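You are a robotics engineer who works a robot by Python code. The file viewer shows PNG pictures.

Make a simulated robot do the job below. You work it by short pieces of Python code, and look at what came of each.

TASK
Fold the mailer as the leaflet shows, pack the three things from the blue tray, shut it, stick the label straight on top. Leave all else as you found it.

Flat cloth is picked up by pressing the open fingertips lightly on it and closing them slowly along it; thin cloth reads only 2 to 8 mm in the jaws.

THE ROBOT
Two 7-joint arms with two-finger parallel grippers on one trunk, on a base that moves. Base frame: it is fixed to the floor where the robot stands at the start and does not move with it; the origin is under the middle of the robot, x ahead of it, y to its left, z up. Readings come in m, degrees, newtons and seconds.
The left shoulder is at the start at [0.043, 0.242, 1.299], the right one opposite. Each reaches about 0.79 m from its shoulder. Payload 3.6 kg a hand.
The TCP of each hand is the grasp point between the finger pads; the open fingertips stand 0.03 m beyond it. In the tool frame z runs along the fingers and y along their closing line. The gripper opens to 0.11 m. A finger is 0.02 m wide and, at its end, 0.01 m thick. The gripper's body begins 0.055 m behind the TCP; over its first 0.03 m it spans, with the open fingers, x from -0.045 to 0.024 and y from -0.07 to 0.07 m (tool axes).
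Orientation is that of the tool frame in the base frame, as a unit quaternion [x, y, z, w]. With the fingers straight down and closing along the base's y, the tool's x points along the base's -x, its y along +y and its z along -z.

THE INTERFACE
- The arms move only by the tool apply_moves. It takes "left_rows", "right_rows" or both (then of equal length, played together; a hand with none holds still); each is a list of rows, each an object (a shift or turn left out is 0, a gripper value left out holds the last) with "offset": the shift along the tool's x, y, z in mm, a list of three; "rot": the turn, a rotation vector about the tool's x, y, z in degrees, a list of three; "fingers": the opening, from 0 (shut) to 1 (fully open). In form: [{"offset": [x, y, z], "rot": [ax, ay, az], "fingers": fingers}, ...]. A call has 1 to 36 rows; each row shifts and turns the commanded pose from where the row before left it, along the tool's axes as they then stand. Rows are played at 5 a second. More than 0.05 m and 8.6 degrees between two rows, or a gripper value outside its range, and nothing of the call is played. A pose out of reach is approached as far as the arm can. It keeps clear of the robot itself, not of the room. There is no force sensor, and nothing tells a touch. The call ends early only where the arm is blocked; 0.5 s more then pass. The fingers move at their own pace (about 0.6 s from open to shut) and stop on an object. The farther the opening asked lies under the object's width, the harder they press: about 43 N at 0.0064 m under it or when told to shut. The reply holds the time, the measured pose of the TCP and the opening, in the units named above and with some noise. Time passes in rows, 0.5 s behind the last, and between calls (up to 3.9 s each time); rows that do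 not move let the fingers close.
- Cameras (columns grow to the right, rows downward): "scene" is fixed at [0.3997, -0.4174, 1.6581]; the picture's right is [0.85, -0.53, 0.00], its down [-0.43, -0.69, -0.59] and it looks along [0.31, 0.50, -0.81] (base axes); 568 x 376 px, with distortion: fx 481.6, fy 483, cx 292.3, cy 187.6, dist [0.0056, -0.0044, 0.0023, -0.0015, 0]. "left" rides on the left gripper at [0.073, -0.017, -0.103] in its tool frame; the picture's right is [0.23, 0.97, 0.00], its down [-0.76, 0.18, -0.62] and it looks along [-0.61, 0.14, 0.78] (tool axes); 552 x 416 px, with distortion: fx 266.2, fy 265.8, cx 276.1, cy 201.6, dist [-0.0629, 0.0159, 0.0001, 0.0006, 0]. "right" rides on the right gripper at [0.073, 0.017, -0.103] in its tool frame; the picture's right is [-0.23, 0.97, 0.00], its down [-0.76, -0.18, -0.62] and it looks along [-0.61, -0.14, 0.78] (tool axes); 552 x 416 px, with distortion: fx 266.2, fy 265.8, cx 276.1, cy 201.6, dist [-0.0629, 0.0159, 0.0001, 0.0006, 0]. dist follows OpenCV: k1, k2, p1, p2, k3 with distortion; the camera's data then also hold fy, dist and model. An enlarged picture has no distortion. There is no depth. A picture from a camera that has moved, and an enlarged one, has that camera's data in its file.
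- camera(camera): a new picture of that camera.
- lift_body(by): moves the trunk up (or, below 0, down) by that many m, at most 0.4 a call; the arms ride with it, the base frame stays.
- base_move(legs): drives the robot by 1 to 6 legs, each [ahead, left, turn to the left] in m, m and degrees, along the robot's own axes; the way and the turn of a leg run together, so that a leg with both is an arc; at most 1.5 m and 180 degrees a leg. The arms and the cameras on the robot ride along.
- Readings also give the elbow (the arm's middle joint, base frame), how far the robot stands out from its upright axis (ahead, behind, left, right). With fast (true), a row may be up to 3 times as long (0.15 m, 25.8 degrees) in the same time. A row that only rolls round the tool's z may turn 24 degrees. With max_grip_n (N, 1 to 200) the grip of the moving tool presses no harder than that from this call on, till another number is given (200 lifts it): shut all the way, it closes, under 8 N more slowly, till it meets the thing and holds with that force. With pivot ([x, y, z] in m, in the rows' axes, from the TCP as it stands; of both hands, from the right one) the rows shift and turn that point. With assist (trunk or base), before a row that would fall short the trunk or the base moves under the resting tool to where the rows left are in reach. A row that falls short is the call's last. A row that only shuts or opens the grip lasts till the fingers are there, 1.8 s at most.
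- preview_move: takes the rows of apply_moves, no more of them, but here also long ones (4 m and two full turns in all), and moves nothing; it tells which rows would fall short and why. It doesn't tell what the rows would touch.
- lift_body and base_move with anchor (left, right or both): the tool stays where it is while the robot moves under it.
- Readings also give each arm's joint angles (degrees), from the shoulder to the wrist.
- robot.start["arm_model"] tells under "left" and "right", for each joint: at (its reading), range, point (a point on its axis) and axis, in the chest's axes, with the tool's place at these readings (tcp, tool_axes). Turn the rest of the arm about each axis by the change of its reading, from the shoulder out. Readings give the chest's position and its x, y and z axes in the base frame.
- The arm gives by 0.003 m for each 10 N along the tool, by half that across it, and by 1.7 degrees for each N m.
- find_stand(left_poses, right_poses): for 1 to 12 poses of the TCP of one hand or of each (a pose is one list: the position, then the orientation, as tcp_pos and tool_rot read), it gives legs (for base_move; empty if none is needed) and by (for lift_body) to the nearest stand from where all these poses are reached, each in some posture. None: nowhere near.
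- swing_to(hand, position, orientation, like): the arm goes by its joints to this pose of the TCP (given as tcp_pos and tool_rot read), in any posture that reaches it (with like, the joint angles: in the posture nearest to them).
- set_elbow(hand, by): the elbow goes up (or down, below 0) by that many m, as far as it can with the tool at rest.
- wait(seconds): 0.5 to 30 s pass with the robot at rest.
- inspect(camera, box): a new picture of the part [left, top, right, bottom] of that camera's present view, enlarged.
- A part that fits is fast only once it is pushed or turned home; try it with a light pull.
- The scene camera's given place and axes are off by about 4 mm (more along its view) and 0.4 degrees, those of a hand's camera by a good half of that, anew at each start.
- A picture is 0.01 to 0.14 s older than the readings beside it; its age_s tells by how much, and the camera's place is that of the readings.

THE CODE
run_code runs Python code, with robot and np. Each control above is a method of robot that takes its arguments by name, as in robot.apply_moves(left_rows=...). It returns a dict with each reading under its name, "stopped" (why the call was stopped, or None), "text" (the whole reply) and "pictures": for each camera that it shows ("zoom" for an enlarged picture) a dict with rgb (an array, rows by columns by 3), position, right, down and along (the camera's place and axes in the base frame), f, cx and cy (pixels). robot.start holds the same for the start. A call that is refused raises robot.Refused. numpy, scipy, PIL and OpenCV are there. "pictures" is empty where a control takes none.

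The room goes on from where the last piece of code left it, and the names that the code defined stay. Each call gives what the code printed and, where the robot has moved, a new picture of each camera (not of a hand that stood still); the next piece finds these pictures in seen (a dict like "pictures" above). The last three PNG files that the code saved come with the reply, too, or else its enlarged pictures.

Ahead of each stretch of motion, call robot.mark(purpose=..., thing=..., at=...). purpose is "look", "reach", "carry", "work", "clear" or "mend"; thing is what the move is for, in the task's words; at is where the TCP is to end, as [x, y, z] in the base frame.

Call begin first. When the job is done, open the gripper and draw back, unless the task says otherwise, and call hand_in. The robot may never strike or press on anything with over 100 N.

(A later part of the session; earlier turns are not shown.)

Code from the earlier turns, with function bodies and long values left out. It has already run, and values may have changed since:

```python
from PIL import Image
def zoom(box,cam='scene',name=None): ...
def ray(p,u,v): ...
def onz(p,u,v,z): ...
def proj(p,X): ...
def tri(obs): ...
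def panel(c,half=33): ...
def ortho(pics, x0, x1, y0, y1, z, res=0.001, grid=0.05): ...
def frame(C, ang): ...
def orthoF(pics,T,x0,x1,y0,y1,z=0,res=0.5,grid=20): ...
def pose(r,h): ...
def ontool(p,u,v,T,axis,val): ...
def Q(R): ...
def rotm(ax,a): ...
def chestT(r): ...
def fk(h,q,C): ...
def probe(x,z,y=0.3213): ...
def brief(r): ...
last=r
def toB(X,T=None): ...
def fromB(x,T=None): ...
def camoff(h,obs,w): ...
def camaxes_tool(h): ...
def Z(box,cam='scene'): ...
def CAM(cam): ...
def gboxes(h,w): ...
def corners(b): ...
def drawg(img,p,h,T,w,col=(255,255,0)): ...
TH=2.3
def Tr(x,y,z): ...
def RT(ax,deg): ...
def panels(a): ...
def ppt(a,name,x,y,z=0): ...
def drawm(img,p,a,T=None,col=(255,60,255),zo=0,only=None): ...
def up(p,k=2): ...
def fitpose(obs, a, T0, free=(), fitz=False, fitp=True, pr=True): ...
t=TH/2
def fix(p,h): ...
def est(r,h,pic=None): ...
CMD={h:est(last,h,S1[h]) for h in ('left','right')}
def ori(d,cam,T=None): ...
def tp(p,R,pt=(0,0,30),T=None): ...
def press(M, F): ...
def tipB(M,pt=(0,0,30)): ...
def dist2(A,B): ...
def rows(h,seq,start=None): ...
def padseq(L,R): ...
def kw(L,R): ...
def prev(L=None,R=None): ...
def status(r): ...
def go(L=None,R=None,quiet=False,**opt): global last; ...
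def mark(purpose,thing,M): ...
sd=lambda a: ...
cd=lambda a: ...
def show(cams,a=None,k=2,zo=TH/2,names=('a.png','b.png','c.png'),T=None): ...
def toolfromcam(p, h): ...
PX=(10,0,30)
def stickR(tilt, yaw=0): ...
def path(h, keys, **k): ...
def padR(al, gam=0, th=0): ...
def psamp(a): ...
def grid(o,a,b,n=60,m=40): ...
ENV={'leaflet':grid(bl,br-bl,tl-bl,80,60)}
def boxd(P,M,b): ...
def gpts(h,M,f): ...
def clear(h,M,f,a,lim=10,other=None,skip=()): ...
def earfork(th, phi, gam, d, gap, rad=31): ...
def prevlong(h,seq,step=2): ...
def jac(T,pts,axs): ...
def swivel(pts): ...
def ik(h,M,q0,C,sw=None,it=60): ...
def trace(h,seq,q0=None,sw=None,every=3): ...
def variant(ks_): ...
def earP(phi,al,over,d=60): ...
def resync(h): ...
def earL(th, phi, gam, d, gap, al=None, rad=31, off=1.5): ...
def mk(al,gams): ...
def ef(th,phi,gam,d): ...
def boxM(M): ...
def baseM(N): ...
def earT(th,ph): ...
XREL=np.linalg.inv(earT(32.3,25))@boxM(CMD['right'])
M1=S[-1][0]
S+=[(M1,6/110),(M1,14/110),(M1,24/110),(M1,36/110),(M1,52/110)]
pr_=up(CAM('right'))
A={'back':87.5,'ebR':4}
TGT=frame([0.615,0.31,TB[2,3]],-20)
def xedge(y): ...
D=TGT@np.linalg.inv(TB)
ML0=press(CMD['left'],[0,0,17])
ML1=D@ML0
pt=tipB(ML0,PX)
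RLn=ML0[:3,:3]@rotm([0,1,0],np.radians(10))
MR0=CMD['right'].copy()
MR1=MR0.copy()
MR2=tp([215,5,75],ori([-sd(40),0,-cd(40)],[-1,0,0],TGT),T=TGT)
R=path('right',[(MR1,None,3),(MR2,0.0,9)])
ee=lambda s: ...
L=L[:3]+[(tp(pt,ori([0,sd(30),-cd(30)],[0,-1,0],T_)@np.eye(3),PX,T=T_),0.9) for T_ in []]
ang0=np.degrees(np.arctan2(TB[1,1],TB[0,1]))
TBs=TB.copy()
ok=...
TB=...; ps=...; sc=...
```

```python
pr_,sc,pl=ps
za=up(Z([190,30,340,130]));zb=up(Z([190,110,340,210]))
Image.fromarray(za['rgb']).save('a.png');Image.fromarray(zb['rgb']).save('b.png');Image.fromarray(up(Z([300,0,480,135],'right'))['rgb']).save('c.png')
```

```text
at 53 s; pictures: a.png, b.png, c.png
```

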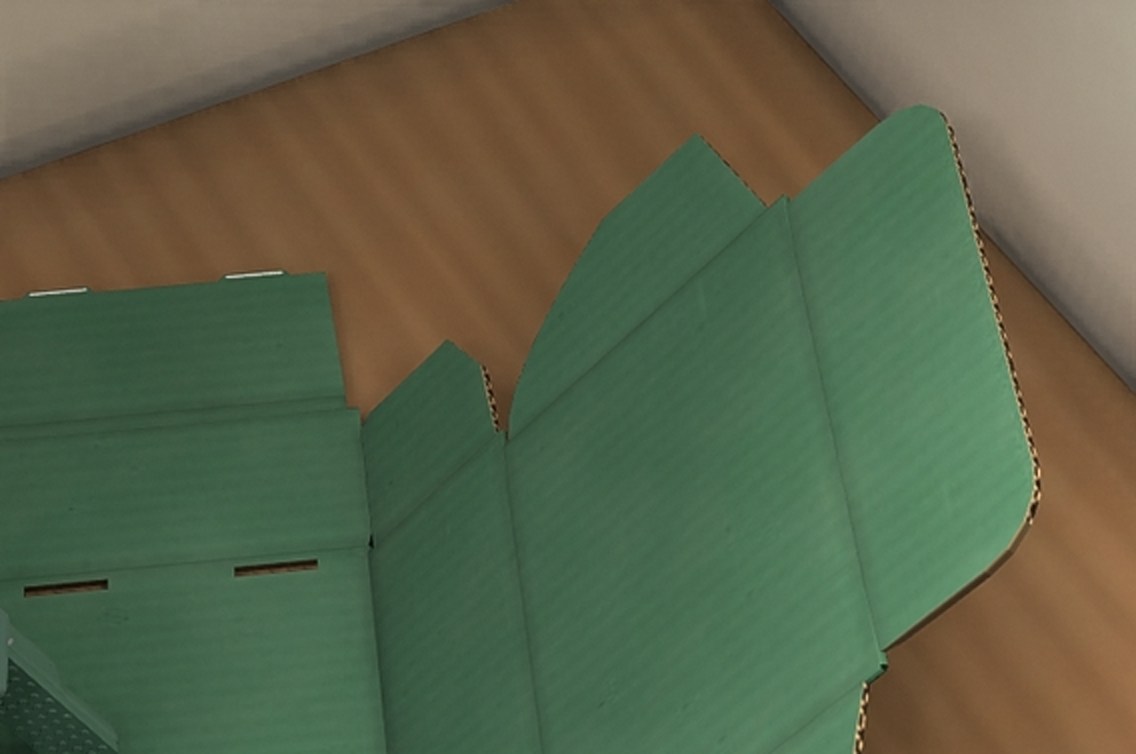

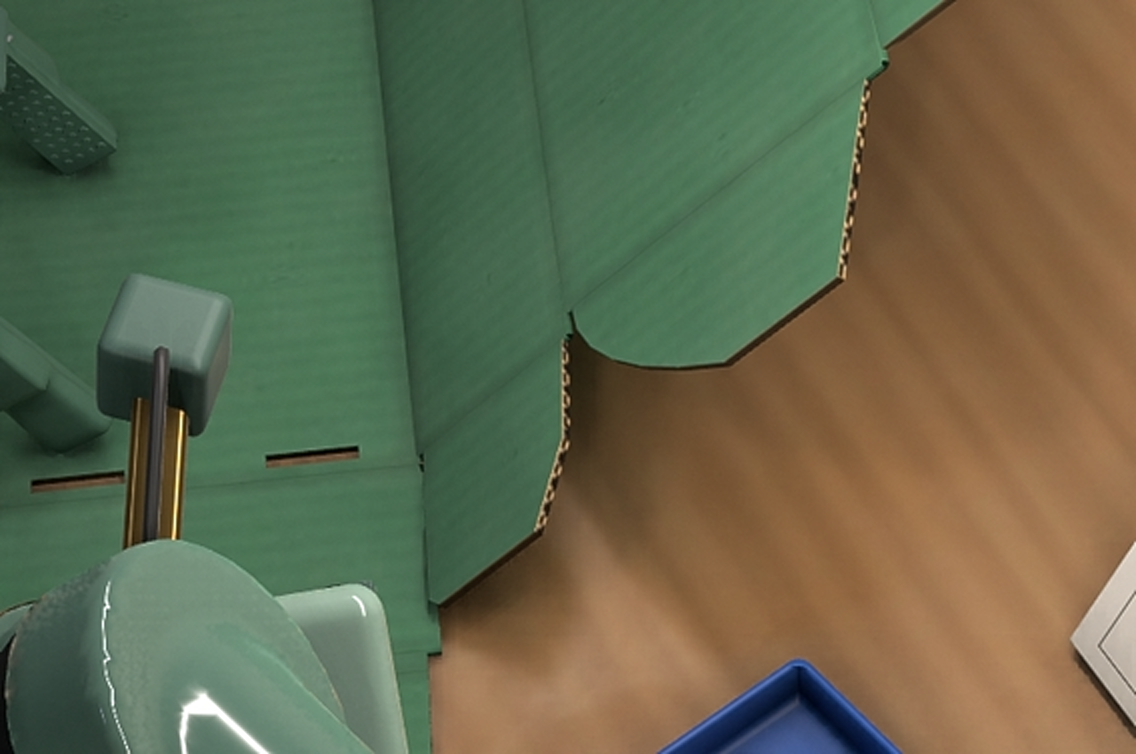

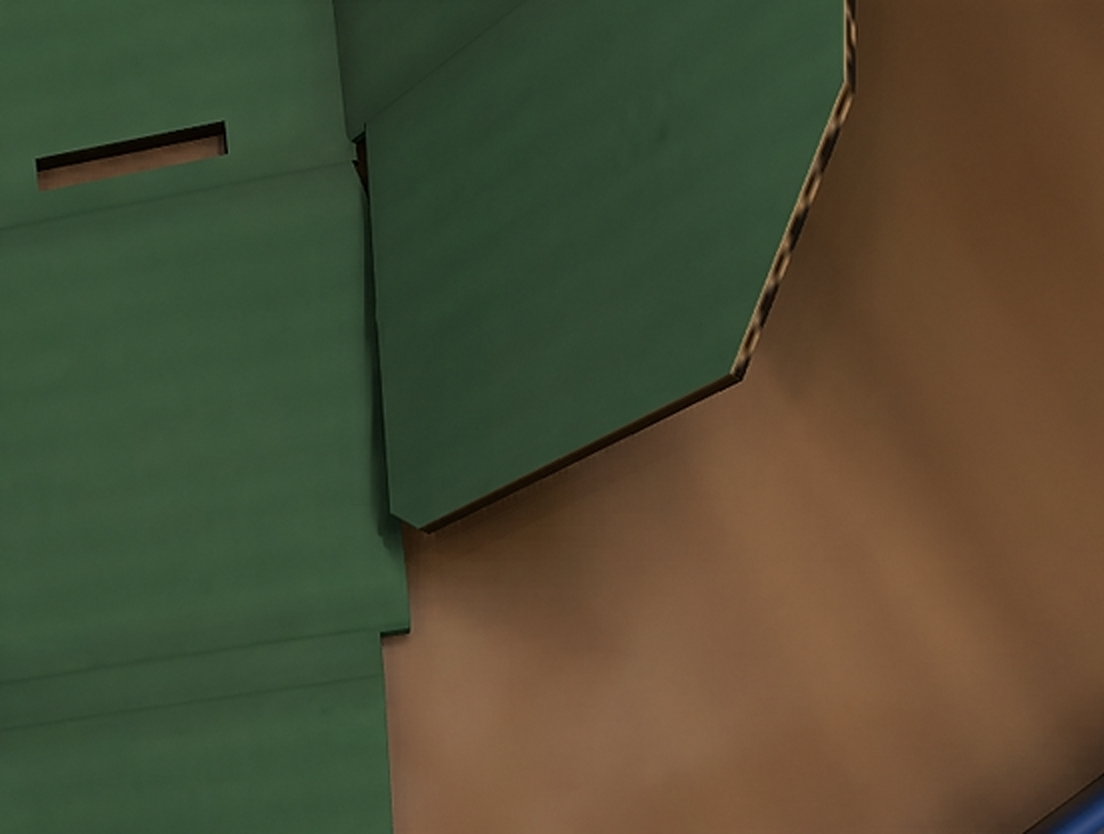

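```python
zc=up(Z([300,0,480,135],'right'))
obs=[(za,326,273,'iL',-64,58.5,t),(za,358,408,'oL',-67,65,t),(za,24,588,'base',-103.5,-46.5,t),(za,317,560,'base',-103.5,46.5,t),(zb,31,481,'base',99,-46.5,t),(zb,358,446,'base',99,46.5,t),(zb,440,652,'oR',67,65,t),
(za,447,340,'ebL',-60,47,t),(za,499,433,'ebL',0,64,t),(za,697,134,'dL',-57,97,t),(za,602,219,'dL',-57,55,t),(za,784,197,'lid',-97,124.5,t),(za,884,665,'lid',97,124.5,t),(za,1031,460,'tuck',70.5,59,t),(za,944,125,'tuck',-70.5,59,t),
(zb,839,278,'dR',57,97,t),(zb,725,361,'dR',57,55,t),(zb,570,313,'lid',97,0,t),(zb,537,530,'ebR',60,47,t),(zb,440,605,'ebR',60,6,t)]
Ts,aa=fitpose(obs,{'back':40,'ebR':4},TB,free=['back','lid','tuck','ebR','ebL','dR','dL'])
obs=[(zc,36,159,'base',99,20,t),(zc,225,121,'base',99,46.5,t),(zc,409,629,'oR',67,65,t),(pr_,738,372,'iR',64,58.5,t),(pr_,433,243,'oR',67,-65,t),(pr_,458,73,'base',99,-46.5,t),(zc,735,374,'ebR',60,47,t),(zc,422,528,'ebR',60,6,t),(zc,844,82,'ebR',35,61.5,t)]
Tr_,ar=fitpose(obs,{'back':40,'ebR':4},TB,free=['back','ebR'])
```

```text
d [29.04  3.66 -4.05  0.  ] C [0.644  0.3137 0.8303] ang -24.05 {'back': np.float64(44.7), 'lid': np.float64(0.2), 'tuck': np.float64(0.4), 'ebR': np.float64(4.0), 'ebL': np.float64(-0.1), 'dR': np.float64(2.5), 'dL': np.float64(0.1)} res [-0.5 -0.9 -0.3 -0.9  0.2 -0.3 -0.6 -0.3  1.  -0.1 -0.   0.1  0.9 -0.3
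  0.  -0.1 -0.2  0.1 -0.2 -0.5  0.6 -0.2  0.3 -0.7  0.5  0.2  0.3  0.8
 -0.1 -1.  -0.3  0.  -0.1  0.7 -0.3  0.5 -0.3  1.2 -0.9  0.9]
d [27.43  3.35 -4.49 -0.  ] C [0.6424 0.3133 0.8303] ang -24.49 {'back': np.float64(46.5), 'ebR': np.float64(1.7)} res [-0.2 -0.5 -0.5 -0.4  0.1 -0.8  1.3  0.4 -0.5  0.2  0.2 -0.7 -0.6  0.7
 -0.5  1.3  0.6 -0.2]
at 53 s; pictures: 180_zoom.png
```

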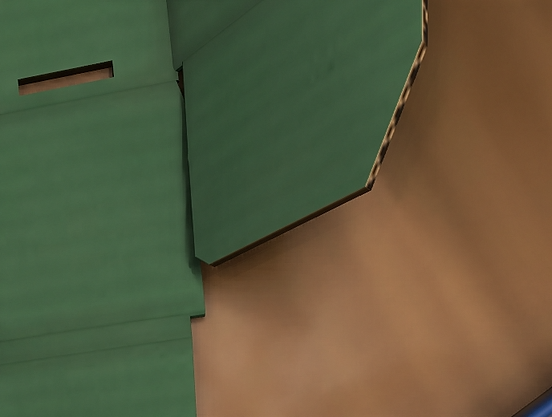

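```python
TBnew=frame((Ts[:3,3]+Tr_[:3,3])/2,-24.2)
TB=TBs
for nm,M,w,a in (('2nd',MR0,51.7,{'back':87.5,'ebR':4}),):
    print(nm,clear('right',M,w/110,a,lim=12))
M=baseM(earT(104,-15)@XREL);M[:3,3]+=TB[:3,:3]@np.array([-2.1,0.7,1.6])/1000
print('1st',clear('right',M,46.2/110,{'back':80,'ebR':10},lim=12))
TB=TBnew;A={'back':45,'ebR':3,'dR':2.5}
status(last)
```

```text
2nd {'tip+|back': 4.6, 'tip+|ebR': 0.6, 'tip+|dR': 11.6, 'fin+|ebR': 4.1, 'fin+|dR': 11.8, 'tip-|table': 2.4, 'tip-|ebR': 9.4, 'tip-|oR': 1.9, 'fin-|ebR': 9.2, 'fin-|oR': 11.7}
1st {'tip+|back': 7.8, 'tip+|ebR': 1.2, 'fin+|ebR': 5.6, 'tip-|table': 5.2, 'tip-|ebR': 5.1, 'tip-|oR': 3.1, 'fin-|ebR': 4.8}
left tip [ 33.5 -28.2   7.6] aim [ 32.9 -28.5   2.6] drot [ 0.4  0.1 -0. ] w 0.0989 elbow [0.3295, 0.5509, 1.1287] q [28.9, 85.8, -52.4, 138.1, 56.7, -54.1, 53.1]
right tip [229.   -5.8  72.5] aim [228.8  -3.6  75. ] drot [-0.3 -0.4  0.2] w 0.0002 elbow [0.5739, -0.3001, 1.0293] q [73.1, 16.4, -89.2, 129.4, -163.7, 83.1, 18.8]
t 53.0 stopped None chest [0.277, 0.0004, 1.1706] out [0.428, 0.295, 0.619, 0.364]
at 53 s; pictures: none, as the robot has not moved
```

```python
EL=est(last,'left');ER=est(last,'right')
robot.mark(purpose='reach',thing='mailer: stand for creasing',at=[float(x) for x in ER[:3,3]])
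r=robot.base_move(legs=[[-0.02,-0.02,15]],anchor='both');last=r;brief(r);status(r)
ps=show(['right',up(Z([110,20,340,250])),'left'])
```

```text
clock 55.2
stopped None
left_tcp_pos [0.5892, 0.3003, 0.8642]
left_tool_rot [0.222, 0.94, -0.059, 0.253]
left_width 0.0989
left_elbow [0.2785, 0.52, 1.044]
left_joint angles [41.5, 64.7, -52.8, 126.6, 72.6, -71.0, 38.6]
right_tcp_pos [0.5381, 0.0888, 0.9257]
right_tool_rot [0.77, 0.539, 0.276, -0.199]
right_width 0.0002
right_elbow [0.6405, -0.267, 1.1298]
right_joint angles [93.8, 22.4, -107.2, 134.5, -164.2, 71.0, 49.3]
robot x, y, heading [0.2024, -0.015, 11.2]
stands out [0.494, 0.311, 0.587, 0.406]
chest position [0.2631, -0.0048, 1.1704]
left tip [ 33.6 -29.2   7.8] aim [ 32.9 -28.5   2.6] drot [0.1 0.1 0.1] w 0.0989 elbow [0.2785, 0.52, 1.044] q [41.5, 64.7, -52.8, 126.6, 72.6, -71.0, 38.6]
right tip [228.7  -6.2  72.4] aim [228.8  -3.6  75. ] drot [-0.5 -0.2  0.2] w 0.0002 elbow [0.6405, -0.267, 1.1298] q [93.8, 22.4, -107.2, 134.5, -164.2, 71.0, 49.3]
t 55.2 stopped None chest [0.2631, -0.0048, 1.1704] out [0.494, 0.311, 0.587, 0.406]
at 55 s; pictures: scene, a.png, b.png, c.png
```

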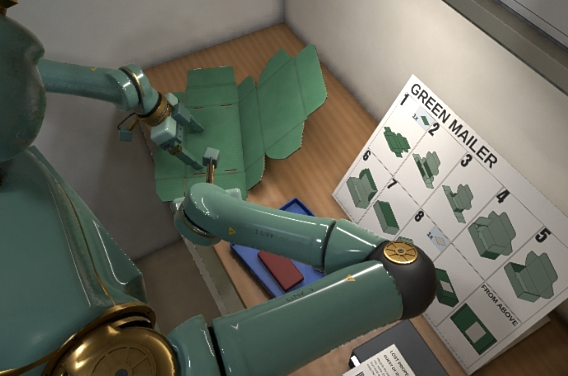

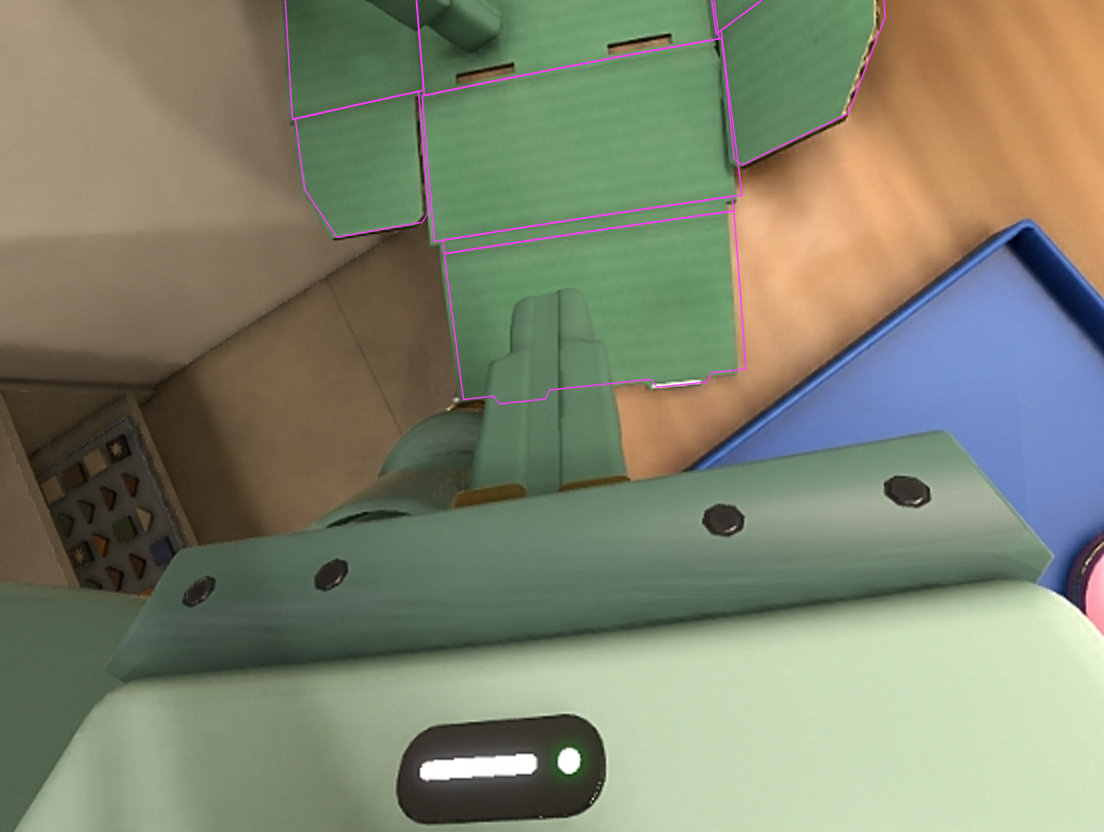

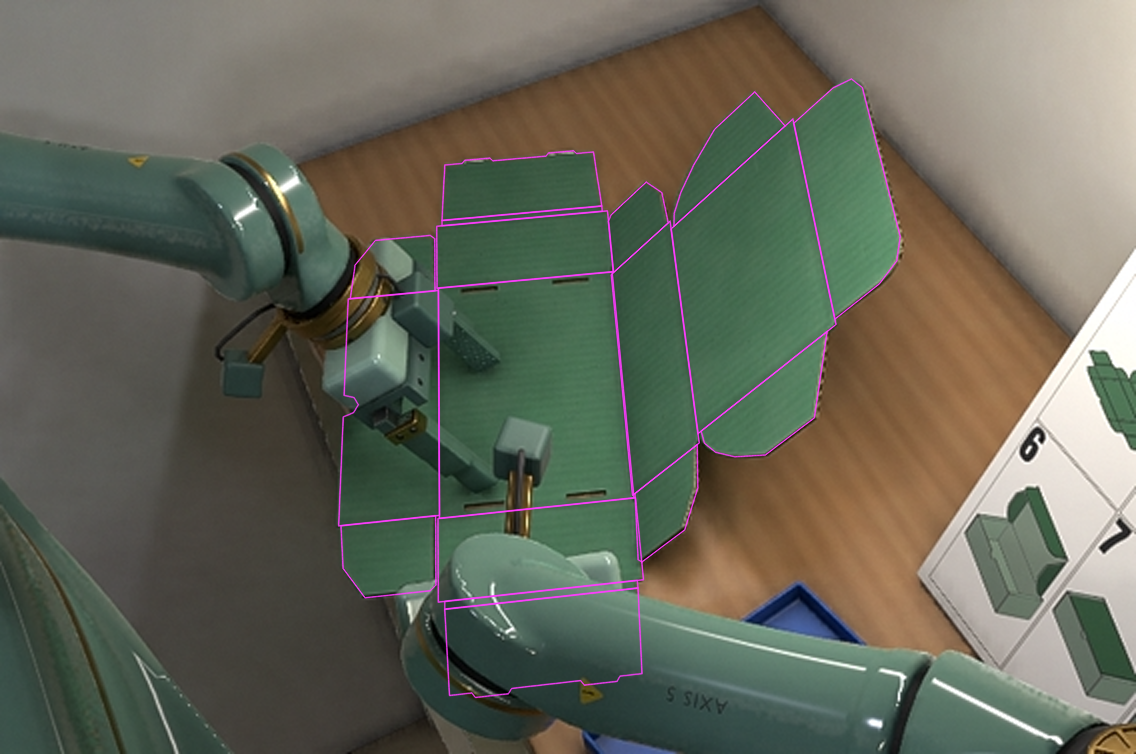

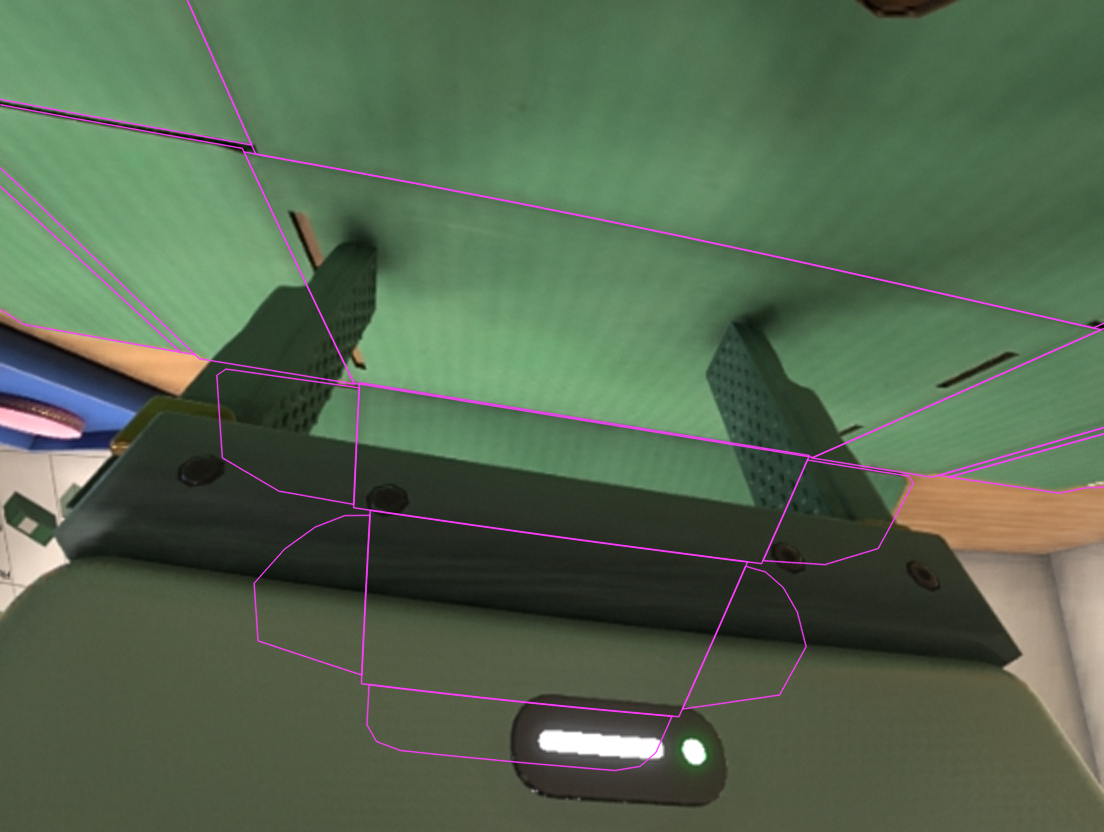

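```python
resync('right')
def support(R,n,f=0,which=('tip+','tip-')):
    # tool point (mm) of the fingertips farthest along base direction n
    P=np.vstack([corners(gboxes('left',f)[k]) for k in which]);P=P[P[:,2]>20]
    s=P@(R.T@n);return P[s>s.max()-0.8].mean(0)
def touch(F,x,y,R,side=-1,gap=0,f=0,which=('tip+','tip-')):
    n=-side*(TB[:3,:3]@F[:3,2])
    return tp((F@np.array([x,y,side*(TH/2+gap),1]))[:3],R,support(R,n,f,which))
def backpush(th,r,X,gam,lam,gap=0):
    F=panels({'back':th})['back'][0]
    d=F[:3,:3]@np.array([-cd(gam)*cd(lam),-sd(gam)*cd(lam),sd(lam)])
    return touch(F,X,r,ori(d,[-0.3,0,1]),gap=gap)
KB=[(45,112,170,22,6,12),(45,108,88,22,9,5),(60,95,86,22,14,0),(80,72,84,24,22,0),(100,56,84,22,32,0),(120,56,84,16,41,0),(135,56,84,10,46,0),(150,56,84,5,50,0),(165,56,84,0,52,0),(173,56,84,0,52,0)]
def leftlean(al,Y,X=33,z=2.3,F=0): return press(tp([X,Y,z],ori([0,sd(al),-cd(al)],[0,-1,0]),PX),[0,0,-F])
print(tipB(EL,PX),tipB(CMD['left'],PX))
ML=leftlean(55,-37,z=2.5,F=22)
MLout=tp([10,-165,-5],ori([0,sd(55),-cd(55)],[0,-1,0]))
for k in KB:
    M=backpush(*k);a={'back':k[0],'ebR':3}
    Ml=ML if k[0]<=135 else MLout
    print(k,(M[:3,3]-0.19*M[:3,2]).round(2),clear('right',M,0,a,lim=8,other=('left',Ml,0.9)),'L',clear('left',Ml,0.9,a,lim=12,skip=('base',)))
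R=path('right',[(backpush(*k),0) for k in KB],w=8);print(len(R));trace('right',R,every=4);prevlong('right',R)
```

```text
[ 33.1099 -36.8346   2.5239] [ 32.5002 -37.1692  -2.4125]
(45, 112, 170, 22, 6, 12) [ 0.71 -0.12  0.93] {} L {'tip+|table': -1.9, 'tip-|table': -1.9, 'cam|table': -5.6}
(45, 108, 88, 22, 9, 5) [ 0.74 -0.05  0.93] {'tip-|lid': 5.3, 'tip-|dR': 6.5, 'fin-|dR': 6.0} L {'tip+|table': -1.9, 'tip-|table': -1.9, 'cam|table': -5.6}
(60, 95, 86, 22, 14, 0) [ 0.72 -0.03  0.94] {'tip-|lid': 0.5, 'tip-|dR': 2.8, 'fin-|dR': 2.4} L {'tip+|table': -1.9, 'tip-|table': -1.9, 'cam|table': -5.6}
(80, 72, 84, 24, 22, 0) [ 0.7  -0.01  0.96] {'tip-|back': 1.3, 'tip-|lid': 0.6, 'tip-|dR': 5.2, 'fin-|dR': 6.1} L {'tip+|table': -1.9, 'tip-|table': -1.9, 'cam|table': -5.6}
(100, 56, 84, 22, 32, 0) [0.69 0.02 0.98] {'tip-|back': 0.7, 'tip-|lid': 1.0, 'rail|dR': 7.4} L {'tip+|table': -1.9, 'tip-|table': -1.9, 'cam|table': -5.6}
(120, 56, 84, 16, 41, 0) [0.68 0.04 1.  ] {'tip+|back': 6.9, 'tip-|back': 0.7, 'tip-|lid': 3.5} L {'tip+|table': -1.9, 'tip-|table': -1.9, 'cam|table': -5.6}
(135, 56, 84, 10, 46, 0) [0.67 0.06 1.01] {'tip+|back': 5.5, 'tip-|back': 0.7, 'tip-|lid': 5.3} L {'tip+|table': -1.9, 'tip-|table': -1.9, 'cam|table': -5.6}
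(150, 56, 84, 5, 50, 0) [0.64 0.08 1.02] {'tip+|back': 4.3, 'tip-|back': 0.7, 'tip-|lid': 6.8} L {'tip+|table': -13.2, 'fin+|table': 2.3, 'tip-|table': -13.2, 'fin-|table': 2.3, 'cam|table': -16.9}
(165, 56, 84, 0, 52, 0) [0.62 0.1  1.02] {'tip+|back': 2.3, 'tip-|back': 0.6} L {'tip+|table': -13.2, 'fin+|table': 2.3, 'tip-|table': -13.2, 'fin-|table': 2.3, 'cam|table': -16.9}
(173, 56, 84, 0, 52, 0) [0.59 0.11 1.02] {'tip+|base': 6.2, 'tip+|back': 1.9, 'tip-|base': 6.6, 'tip-|back': 0.5} L {'tip+|table': -13.2, 'tip+|tuck': 11.4, 'fin+|table': 2.3, 'fin+|tuck': 8.1, 'tip-|table': -13.2, 'tip-|tuck': 11.4, 'fin-|table': 2.3, 'fin-|tuck': 8.1, 'cam|table': -16.9}
19
0 [  90.   32. -107.  130. -163.   55.   46.] sw -94 elb [ 0.63 -0.32  1.11]  
4 [  82.   40. -107.  101. -147.   -9.   45.] sw -99 elb [ 0.6  -0.36  1.08]  
8 [  80.   22. -106.   74. -143.  -29.   56.] sw -99 elb [ 0.62 -0.27  1.06]  
12 [ 102.    7. -127.   86. -143.  -13.   69.] sw -121 elb [ 0.64 -0.19  1.17]  
16 [ 113.   -6. -135.   90. -138.    5.   76.] sw -135 elb [ 0.62 -0.12  1.22]  
18 [ 112.  -10. -133.   92. -140.   23.   77.] sw -133 elb [ 0.61 -0.11  1.21]  
10 every row is in reach
at 55 s; pictures: scene
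```

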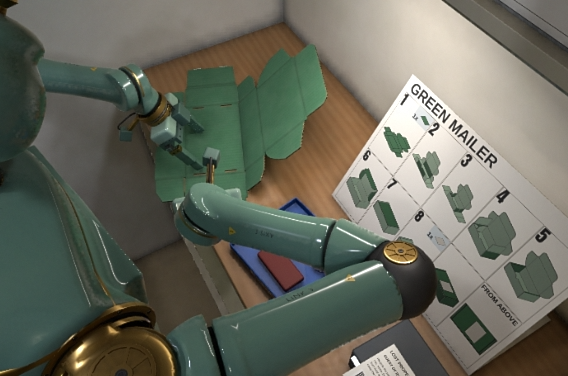

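```python
KB=[(45,135,172,30,8,14),(45,130,90,30,14,6),(60,112,86,27,17,0),(80,80,84,25,24,0),(100,56,84,22,33,0),(120,56,84,16,41,0),(138,56,84,9,47,0)]
for k in KB:
    M=backpush(*k);a={'back':k[0],'ebR':3}
    P=gpts('right',M,0)
    print(k,(M[:3,3]-0.19*M[:3,2]).round(2),'low',round(P[:,2].min()-0.83,3),clear('right',M,0,a,lim=6,other=('left',ML,0.9)),'L',{x:y for x,y in clear('left',ML,0.9,a,lim=20,skip=('base',)).items() if 'table' not in x})
R=path('right',[(backpush(*KB[0]),0,6)]+[(backpush(*k),0) for k in KB[1:]],w=8,v=30)
L=path('left',[(ML,0.9,5)],pt=PX)
for M,f in R[:9]: print(clear('right',M,0,A,lim=10),end=' ')
trace('right',R,every=3);trace('left',L,every=5);prev(L,R)
```

```text
(45, 135, 172, 30, 8, 14) [ 0.75 -0.13  0.96] low 0.051 {} L {'tip+|front': 12.7, 'fin+|front': 12.9, 'tip-|front': 12.7, 'tip-|efR': 18.6, 'tip-|oR': 13.9, 'fin-|front': 12.9, 'fin-|efR': 15.9, 'fin-|oR': 14.8}
(45, 130, 90, 30, 14, 6) [ 0.79 -0.05  0.94] low 0.044 {'body|leaflet': -5.8, 'wrist|leaflet': -0.5} L {'tip+|front': 12.7, 'fin+|front': 12.9, 'tip-|front': 12.7, 'tip-|efR': 18.6, 'tip-|oR': 13.9, 'fin-|front': 12.9, 'fin-|efR': 15.9, 'fin-|oR': 14.8}
(60, 112, 86, 27, 17, 0) [ 0.74 -0.03  0.97] low 0.06 {'tip-|lid': 1.0, 'tip-|dR': 3.6, 'fin-|dR': 4.1} L {'tip+|front': 12.7, 'fin+|front': 12.9, 'tip-|front': 12.7, 'tip-|efR': 18.6, 'tip-|oR': 13.9, 'fin-|front': 12.9, 'fin-|efR': 15.9, 'fin-|oR': 14.8}
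(80, 80, 84, 25, 24, 0) [ 0.71 -0.01  0.97] low 0.05 {'tip-|back': 2.8, 'tip-|lid': 0.7, 'tip-|dR': 5.6} L {'tip+|front': 12.7, 'fin+|front': 12.9, 'tip-|front': 12.7, 'tip-|efR': 18.6, 'tip-|oR': 13.9, 'fin-|front': 12.9, 'fin-|efR': 15.9, 'fin-|oR': 14.8}
(100, 56, 84, 22, 33, 0) [0.7  0.02 0.98] low 0.054 {'tip-|back': 0.7, 'tip-|lid': 0.9} L {'tip+|front': 12.7, 'fin+|front': 12.9, 'tip-|front': 12.7, 'tip-|efR': 18.6, 'tip-|oR': 13.9, 'fin-|front': 12.9, 'fin-|efR': 15.9, 'fin-|oR': 14.8}
(120, 56, 84, 16, 41, 0) [0.68 0.04 1.  ] low 0.048 {'tip-|back': 0.7, 'tip-|lid': 3.5} L {'tip+|front': 12.7, 'fin+|front': 12.9, 'tip-|front': 12.7, 'tip-|efR': 18.6, 'tip-|oR': 13.9, 'fin-|front': 12.9, 'fin-|efR': 15.9, 'fin-|oR': 14.8}
(138, 56, 84, 9, 47, 0) [0.66 0.06 1.01] low 0.037 {'tip+|back': 5.2, 'tip-|back': 0.7, 'tip-|lid': 5.6} L {'tip+|front': 12.7, 'fin+|front': 12.9, 'tip-|front': 12.7, 'tip-|efR': 18.6, 'tip-|oR': 13.9, 'fin-|front': 12.9, 'fin-|efR': 15.9, 'fin-|oR': 14.8}
{} {} {} {} {} {} {'rail|leaflet': 7.1, 'body|leaflet': 9.1} {'rail|leaflet': 2.2, 'body|leaflet': -1.1, 'wrist|leaflet': 9.1} {'tip-|lid': 6.3, 'tip-|dR': 7.7, 'body|leaflet': -5.8, 'dark|leaflet': 9.6, 'wrist|leaflet': -0.5} 0 [  92.   33. -106.  130. -158.   52.   43.] sw -94 elb [ 0.63 -0.33  1.12]  
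3 [ 105.   34. -129.  105. -119.  -12.   34.] sw -118 elb [ 0.63 -0.34  1.17]  
6 [ 100.   24. -134.   79. -120.  -48.   58.] sw -128 elb [ 0.64 -0.29  1.15]  
9 [  97.   13. -131.   69. -118.  -48.   61.] sw -126 elb [ 0.64 -0.23  1.13]  
12 [  99.   13. -128.   83. -115.  -28.   45.] sw -121 elb [ 0.64 -0.23  1.14]  
15 [ 111.   -2. -137.   88. -115.  -12.   53.] sw -135 elb [ 0.63 -0.15  1.21]  
0 [ 37.  67. -51. 127.  66. -62.  37.] sw 82 elb [0.26 0.52 1.05]  
4 [ 15.  71. -42. 128.  29. -29.  44.] sw 90 elb [0.21 0.53 1.05]  
left_rows 16 max step 2.4 5.0
right_rows 16 max step 48.6 7.5
every row is in reach
at 55 s; pictures: scene
```

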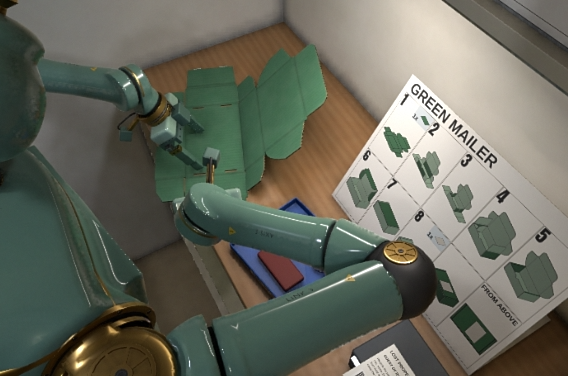

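```python
ENV['items']=grid(np.array([0.58,-0.18,0.856]),np.array([0.14,0,0]),np.array([0,0.19,0]),15,20)
def envd(h,M,f,extra=True):
    B=gboxes(h,f);B['wrist2']=[(-60,60),(-60,60),(-240,-150)]
    return {n:round(min(boxd(P,M,b) for b in B.values())) for n,P in ENV.items()}
for r_ in (110,125,140):
  for gam,lam in ((18,6),(22,6),(22,9),(26,8)):
    M=backpush(45,r_,90,gam,lam,2);c=clear('right',M,0,A,lim=8)
    print(r_,gam,lam,(M[:3,3]-0.19*M[:3,2]).round(2),envd('right',M,0),c)
```

```text
110 18 6 [ 0.72 -0.05  0.93] {'leaflet': 18, 'tray': 11, 'lwall': 454, 'items': 7} {'tip-|lid': 2.3, 'tip-|dR': 2.8, 'fin-|dR': 2.2, 'car-|dR': 7.7}
110 22 6 [ 0.73 -0.05  0.94] {'leaflet': 14, 'tray': 20, 'lwall': 454, 'items': 17} {'tip-|lid': 2.3, 'tip-|dR': 2.9, 'fin-|dR': 2.5, 'car-|dR': 6.8}
110 22 9 [ 0.74 -0.05  0.93] {'leaflet': 5, 'tray': 14, 'lwall': 454, 'items': 10} {'tip-|lid': 2.5, 'tip-|dR': 3.2, 'fin-|dR': 3.8}
110 26 8 [ 0.75 -0.05  0.94] {'leaflet': 4, 'tray': 25, 'lwall': 454, 'items': 22} {'tip-|lid': 2.4, 'tip-|dR': 3.1, 'fin-|dR': 3.1}
125 18 6 [ 0.73 -0.05  0.94] {'leaflet': 15, 'tray': 22, 'lwall': 458, 'items': 18} {'tip-|lid': 2.3, 'tip-|dR': 2.8, 'fin-|dR': 2.2, 'car-|dR': 7.7}
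125 22 6 [ 0.74 -0.05  0.95] {'leaflet': 11, 'tray': 32, 'lwall': 458, 'items': 28} {'tip-|lid': 2.3, 'tip-|dR': 2.8, 'fin-|dR': 2.5, 'car-|dR': 6.8}
125 22 9 [ 0.75 -0.05  0.94] {'leaflet': 2, 'tray': 25, 'lwall': 458, 'items': 21} {'tip-|lid': 2.5, 'tip-|dR': 3.2, 'fin-|dR': 3.8}
125 26 8 [ 0.76 -0.05  0.95] {'leaflet': 1, 'tray': 36, 'lwall': 458, 'items': 33} {'tip-|lid': 2.4, 'tip-|dR': 3.0, 'fin-|dR': 3.1}
140 18 6 [ 0.74 -0.06  0.95] {'leaflet': 12, 'tray': 34, 'lwall': 462, 'items': 30} {'tip-|lid': 2.3, 'tip-|dR': 2.8, 'fin-|dR': 2.2, 'car-|dR': 7.7}
140 22 6 [ 0.75 -0.05  0.96] {'leaflet': 8, 'tray': 43, 'lwall': 462, 'items': 40} {'tip-|lid': 2.3, 'tip-|dR': 2.8, 'fin-|dR': 2.5, 'car-|dR': 6.9}
140 22 9 [ 0.76 -0.06  0.95] {'leaflet': 0, 'tray': 37, 'lwall': 462, 'items': 33} {'tip-|lid': 2.5, 'tip-|dR': 3.1, 'fin-|dR': 3.8}
140 26 8 [ 0.77 -0.05  0.96] {'leaflet': -1, 'tray': 49, 'lwall': 462, 'items': 45} {'tip-|lid': 2.4, 'tip-|dR': 3.1, 'fin-|dR': 3.1}
at 55 s; pictures: none, as the robot has not moved
```

```python
KB=[(45,140,174,15,2,16),(45,140,88,15,4,8),(62,125,86,18,10,0),(80,85,84,24,21,0),(100,56,84,22,33,0),(120,56,84,16,41,0),(138,56,84,9,47,0)]
R=path('right',[(backpush(*KB[0]),0,7)]+[(backpush(*k),0) for k in KB[1:]],w=8,v=26)
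worst=99
for i,(M,f) in enumerate(R):
    e=envd('right',M,0);worst=min(worst,*e.values());print(i,e,clear('right',M,0,A,lim=6) if i<11 else '')
L=path('left',[(ML,0.9,5)],pt=PX)
trace('right',R,every=3);prev(L,R)
```

```text
0 {'leaflet': 202, 'tray': 62, 'lwall': 525, 'items': 78} {}
1 {'leaflet': 165, 'tray': 55, 'lwall': 532, 'items': 68} {}
2 {'leaflet': 131, 'tray': 50, 'lwall': 537, 'items': 58} {}
3 {'leaflet': 101, 'tray': 47, 'lwall': 540, 'items': 48} {}
4 {'leaflet': 75, 'tray': 44, 'lwall': 542, 'items': 38} {}
5 {'leaflet': 52, 'tray': 33, 'lwall': 543, 'items': 29} {}
6 {'leaflet': 35, 'tray': 23, 'lwall': 544, 'items': 20} {}
7 {'leaflet': 25, 'tray': 24, 'lwall': 533, 'items': 21} {}
8 {'leaflet': 17, 'tray': 24, 'lwall': 509, 'items': 21} {}
9 {'leaflet': 12, 'tray': 25, 'lwall': 482, 'items': 22} {}
10 {'leaflet': 14, 'tray': 27, 'lwall': 462, 'items': 23} {}
11 {'leaflet': 30, 'tray': 41, 'lwall': 451, 'items': 37} 
12 {'leaflet': 53, 'tray': 52, 'lwall': 443, 'items': 48} 
13 {'leaflet': 61, 'tray': 51, 'lwall': 433, 'items': 48} 
14 {'leaflet': 63, 'tray': 46, 'lwall': 424, 'items': 44} 
15 {'leaflet': 67, 'tray': 50, 'lwall': 414, 'items': 49} 
16 {'leaflet': 71, 'tray': 56, 'lwall': 405, 'items': 57} 
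17 {'leaflet': 92, 'tray': 70, 'lwall': 396, 'items': 74} 
18 {'leaflet': 115, 'tray': 81, 'lwall': 389, 'items': 90} 
0 [  91.   32. -107.  132. -164.   58.   47.] sw -94 elb [ 0.63 -0.32  1.12]  [5]
3 [  82.   44. -102.  116. -160.   19.   46.] sw -93 elb [ 0.6  -0.38  1.09]  
6 [  68.   42.  -90.   97. -158.  -13.   50.] sw -87 elb [ 0.58 -0.38  1.04]  
9 [  72.   30.  -92.   84. -157.  -15.   54.] sw -86 elb [ 0.6  -0.32  1.04]  
12 [  78.   27.  -96.   89. -157.   -9.   56.] sw -89 elb [ 0.62 -0.3   1.06]  
15 [  91.   17. -115.   86. -154.  -14.   68.] sw -106 elb [ 0.64 -0.24  1.11]  
18 [ 107.    2. -131.   88. -150.   -7.   81.] sw -127 elb [ 0.63 -0.16  1.19]  
left_rows 19 max step 2.4 5.0
right_rows 19 max step 41.6 7.5
right hand would fall short: row 1 (row 1: joint 5 at its end (1 is at the shoulder); short by 0.032 m and 5.0 degrees; another posture of the arm reaches the last pose; with assist the robot looks for a place from which the rows are in reach)
at 55 s; pictures: scene
```

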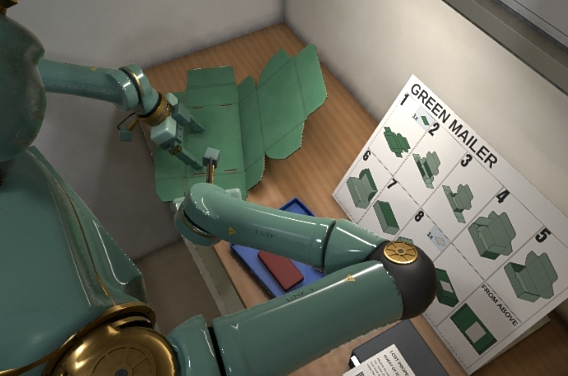

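```python
V1=tp([190,110,105],stickR(42,22))
KB=[(45,140,160,22,2,26),(45,140,88,16,4,8),(62,125,86,19,10,0),(80,85,84,24,21,0),(100,56,84,22,33,0),(120,56,84,16,41,0),(138,56,84,9,47,0)]
R=path('right',[(V1,0,5),(backpush(*KB[0]),0,5)]+[(backpush(*k),0) for k in KB[1:]],w=8,v=26)
for i,(M,f) in enumerate(R[:14]):
    e=envd('right',M,0);print(i,e,clear('right',M,0,A,lim=6))
trace('right',R,every=2);prev(L,R)
```

```text
0 {'leaflet': 218, 'tray': 77, 'lwall': 518, 'items': 98} {}
1 {'leaflet': 195, 'tray': 81, 'lwall': 520, 'items': 102} {}
2 {'leaflet': 173, 'tray': 83, 'lwall': 522, 'items': 105} {}
3 {'leaflet': 150, 'tray': 84, 'lwall': 525, 'items': 106} {}
4 {'leaflet': 128, 'tray': 84, 'lwall': 526, 'items': 106} {}
5 {'leaflet': 105, 'tray': 78, 'lwall': 528, 'items': 101} {}
6 {'leaflet': 79, 'tray': 69, 'lwall': 530, 'items': 80} {}
7 {'leaflet': 54, 'tray': 60, 'lwall': 531, 'items': 58} {}
8 {'leaflet': 32, 'tray': 42, 'lwall': 532, 'items': 38} {}
9 {'leaflet': 17, 'tray': 28, 'lwall': 533, 'items': 24} {}
10 {'leaflet': 11, 'tray': 27, 'lwall': 518, 'items': 23} {}
11 {'leaflet': 9, 'tray': 29, 'lwall': 487, 'items': 26} {}
12 {'leaflet': 13, 'tray': 29, 'lwall': 462, 'items': 25} {}
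13 {'leaflet': 30, 'tray': 44, 'lwall': 451, 'items': 40} {'tip+|lid': -3.2, 'tip+|dR': -2.5, 'fin+|dR': -1.4, 'car+|dR': -0.1, 'tip-|lid': -5.6, 'tip-|dR': -6.1, 'fin-|dR': -8.4, 'car-|dR': -3.8}
0 [  97.   27. -106.  131. -154.   61.   42.] sw -96 elb [ 0.64 -0.3   1.14]  
2 [ 102.   32. -108.  123. -131.   45.   24.] sw -101 elb [ 0.63 -0.32  1.17]  
4 [ 106.   33. -111.  112. -103.   35.   -5.] sw -105 elb [ 0.63 -0.33  1.19]  
6 [  94.   38. -105.  105.  -89.   21.  -22.] sw -99 elb [ 0.62 -0.35  1.13]  
8 [ 70.  39. -83.  95. -65.  22. -61.] sw -82 elb [ 0.59 -0.37  1.04]  
10 [ 58.  34. -69.  87. -57.  26. -78.] sw -70 elb [ 0.57 -0.34  0.99]  
12 [ 58.  24. -68.  81. -57.  22. -78.] sw -64 elb [ 0.58 -0.29  0.98]  
14 [ 68.  26. -81.  89. -60.  14. -62.] sw -75 elb [ 0.6  -0.3   1.02]  
16 [ 73.  23. -89.  87. -61.  19. -59.] sw -80 elb [ 0.61 -0.28  1.03]  
18 [ 78.  18. -94.  84. -62.  23. -56.] sw -85 elb [ 0.62 -0.25  1.06]  
20 [  99.    8. -119.   88.  -67.   12.  -22.] sw -112 elb [ 0.64 -0.19  1.15]  
left_rows 21 max step 2.4 5.0
right_rows 21 max step 32.0 7.5
every row is in reach
at 55 s; pictures: scene
```

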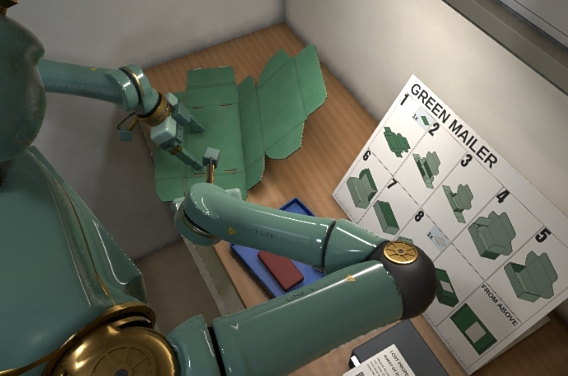

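```python
FB=('tip+','tip-','fin+','fin-')
def fdist(h,M,f,a,names,boxes=FB,S=None):
    S=psamp(a) if S is None else S;P=np.vstack([S[n] for n in names]);B=gboxes(h,f)
    return min(boxd(P,M,B[b]) for b in boxes)-TH/2
def seat(h,M,f,a,names,n,gap=0,back=45,boxes=FB):
    # slide M along box direction n (from far behind) until the fingers touch the panels
    n=TB[:3,:3]@np.array(n,float);M=M.copy();M[:3,3]-=n*back/1000;S=psamp(a)
    for _ in range(40):
        d=fdist(h,M,f,a,names,boxes,S)-gap
        if abs(d)<0.1:break
        M[:3,3]+=n*d/1000
    return M
def backhook(th,r,X,el,psi,gap=0):
    a={'back':th,'ebR':3};F=panels(a)['back'][0]
    M=tp((F@np.array([X,r,0,1]))[:3],stickR(90-el,psi))
    return seat('right',M,0,a,['back','lid','dR','ebR'],F[:3,2],gap,back=70)
KB=[(45,168,135,52,12,9),(45,172,96,52,12,3),(60,165,92,50,14,0),(76,145,88,46,20,0),(88,105,84,38,30,0),(102,58,84,33,35,0),(120,56,84,34,35,0),(138,56,84,38,32,0)]
for k in KB:
    M=backhook(*k);a={'back':k[0],'ebR':3}
    print(k,tipB(M).round(),(M[:3,3]-0.19*M[:3,2]).round(2),envd('right',M,0),clear('right',M,0,a,lim=8,other=('left',ML,0.9)))
```

```text
(45, 168, 135, 52, 12, 9) [135. 203. 100.] [ 0.74 -0.03  1.1 ] {'leaflet': 47, 'tray': 100, 'lwall': 509, 'items': 119} {}
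(45, 172, 96, 52, 12, 3) [ 96. 208. 100.] [0.76 0.01 1.1 ] {'leaflet': 36, 'tray': 128, 'lwall': 474, 'items': 130} {'tip-|dR': 7.4, 'fin-|dR': 3.0}
(60, 165, 92, 50, 14, 0) [ 92. 166. 133.] [0.73 0.02 1.13] {'leaflet': 85, 'tray': 148, 'lwall': 455, 'items': 160} {'tip-|lid': 3.5, 'tip-|dR': 2.1, 'fin-|lid': 6.0, 'fin-|dR': 0.1}
(76, 145, 88, 46, 20, 0) [ 88. 115. 138.] [0.7  0.03 1.13] {'leaflet': 125, 'tray': 153, 'lwall': 434, 'items': 166} {'tip-|lid': 2.7, 'tip-|dR': 3.4, 'fin-|lid': 5.6, 'fin-|dR': 0.1}
(88, 105, 84, 38, 30, 0) [ 84.  79. 106.] [0.7  0.03 1.07] {'leaflet': 106, 'tray': 115, 'lwall': 417, 'items': 135} {'tip+|lid': 7.3, 'tip-|lid': 0.1, 'tip-|dR': 4.9, 'fin-|dR': 4.7, 'rail|dR': 3.9}
(102, 58, 84, 33, 35, 0) [84. 62. 60.] [0.7  0.03 1.01] {'leaflet': 76, 'tray': 71, 'lwall': 410, 'items': 83} {'tip+|back': 7.7, 'tip+|lid': 7.7, 'tip-|back': 0.0, 'tip-|lid': 0.0, 'tip-|dR': 6.3}
(120, 56, 84, 34, 35, 0) [84. 43. 54.] [0.68 0.04 1.01] {'leaflet': 90, 'tray': 74, 'lwall': 403, 'items': 81} {'tip+|back': 6.2, 'tip-|back': 0.0, 'tip-|lid': 0.9, 'tip-|ebR': 6.3, 'tip-|dR': 7.5}
(138, 56, 84, 38, 32, 0) [84. 29. 46.] [0.66 0.05 1.01] {'leaflet': 113, 'tray': 81, 'lwall': 397, 'items': 89} {'tip+|back': 5.8, 'tip-|back': 0.0, 'tip-|lid': 4.7, 'tip-|ebR': 7.3}
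at 55 s; pictures: none, as the robot has not moved
```

```python
KB=[(45,168,140,52,12,10),(45,172,96,52,12,3),(60,165,92,50,15,0),(76,145,88,45,23,0),(88,105,84,37,33,0),(102,58,84,33,37,0),(120,56,84,34,36,0),(138,56,84,38,32,0)]
R=path('right',[(tp([200,130,112],stickR(39,8)),0,5),(backhook(*KB[0]),0,3)]+[(backhook(*k),0) for k in KB[1:]],w=8,v=24)
for i,(M,f) in enumerate(R[:11]): print(i,min(envd('right',M,0).values()),clear('right',M,0,A,lim=6))
trace('right',R,every=3);prev(L,R)
```

```text
0 73 {}
1 76 {}
2 81 {}
3 84 {}
4 85 {}
5 82 {}
6 73 {'tip-|dR': 2.6}
7 49 {}
8 36 {}
9 36 {'fin-|dR': 3.4}
10 47 {'tip+|lid': 2.0, 'tip+|tuck': 4.9, 'tip+|dR': 5.7, 'fin+|lid': 2.5, 'tip-|lid': -1.8, 'tip-|tuck': 4.9, 'tip-|dR': -2.6, 'fin-|lid': 2.1, 'fin-|dR': -0.6}
0 [  97.   28. -106.  134. -156.   65.   45.] sw -96 elb [ 0.64 -0.3   1.15]  
3 [ 104.   35. -106.  123. -132.   50.   26.] sw -100 elb [ 0.63 -0.34  1.18]  
6 [ 104.   30. -107.   99. -102.   43.   -6.] sw -103 elb [ 0.63 -0.31  1.18]  
9 [ 100.   18. -104.   78.  -91.   46.  -23.] sw -101 elb [ 0.64 -0.25  1.17]  
12 [ 104.   18. -103.   85.  -93.   45.  -17.] sw -102 elb [ 0.64 -0.25  1.18]  
15 [ 96.  18. -98.  90. -88.  39. -29.] sw -95 elb [ 0.64 -0.25  1.15]  
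18 [ 83.  17. -93.  84. -80.  37. -52.] sw -86 elb [ 0.63 -0.24  1.08]  
21 [  88.   13. -104.   90.  -94.   26.  -24.] sw -94 elb [ 0.64 -0.22  1.1 ]  
left_rows 22 max step 2.4 5.0
right_rows 22 max step 36.0 6.4
every row is in reach
at 55 s; pictures: scene
```

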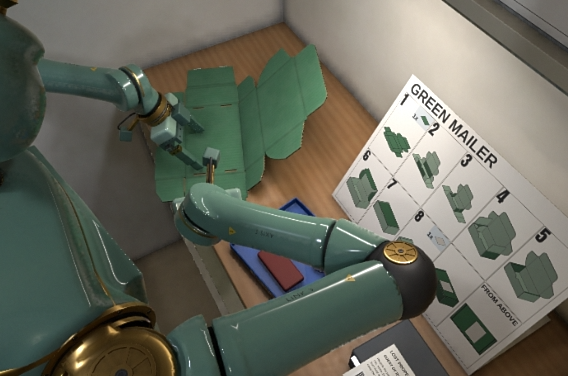

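```python
R=path('right',[(tp([205,120,108],stickR(39,8)),0,5),(tp([172,196,104],stickR(38,12)),0,3),(backhook(45,170,128,52,12,10),0,2)]+[(backhook(*k),0) for k in KB[1:]],w=8,v=24)
cs=[clear('right',M,0,A,lim=6) for M,f in R[:11]];print(cs)
tx=robot.preview_move(**kw(L,R))['text'];print(tx)
if 'every row' in tx:
    mark('work','mailer: crease the back wall flat',R[-1][0])
    r=go(L,R)
    A={'back':138,'ebR':3}
    ps=show(['right',up(Z([110,20,340,250])),'left'])
```

```text
[{}, {}, {}, {}, {}, {}, {}, {}, {}, {}, {}]
every row is in reach
left tip [ 33.  -30.5  12.5] aim [ 33.  -29.7   6.3] drot [ 0.1 -0.2  0.2] w 0.0986 elbow [0.207, 0.5259, 1.0559] q [14.8, 71.6, -41.3, 128.6, 29.5, -29.4, 44.9]
right tip [83.3 30.8 47.5] aim [84.  29.3 46.3] drot [-0.3  0.1 -0.2] w 0.0002 elbow [0.6328, -0.2241, 1.0914] q [86.2, 13.9, -101.7, 89.8, -95.7, 28.0, -24.8]
t 60.6 stopped None chest [0.2632, -0.0043, 1.1707] out [0.523, 0.311, 0.606, 0.353]
at 61 s; pictures: scene, right, left, a.png, b.png, c.png
```

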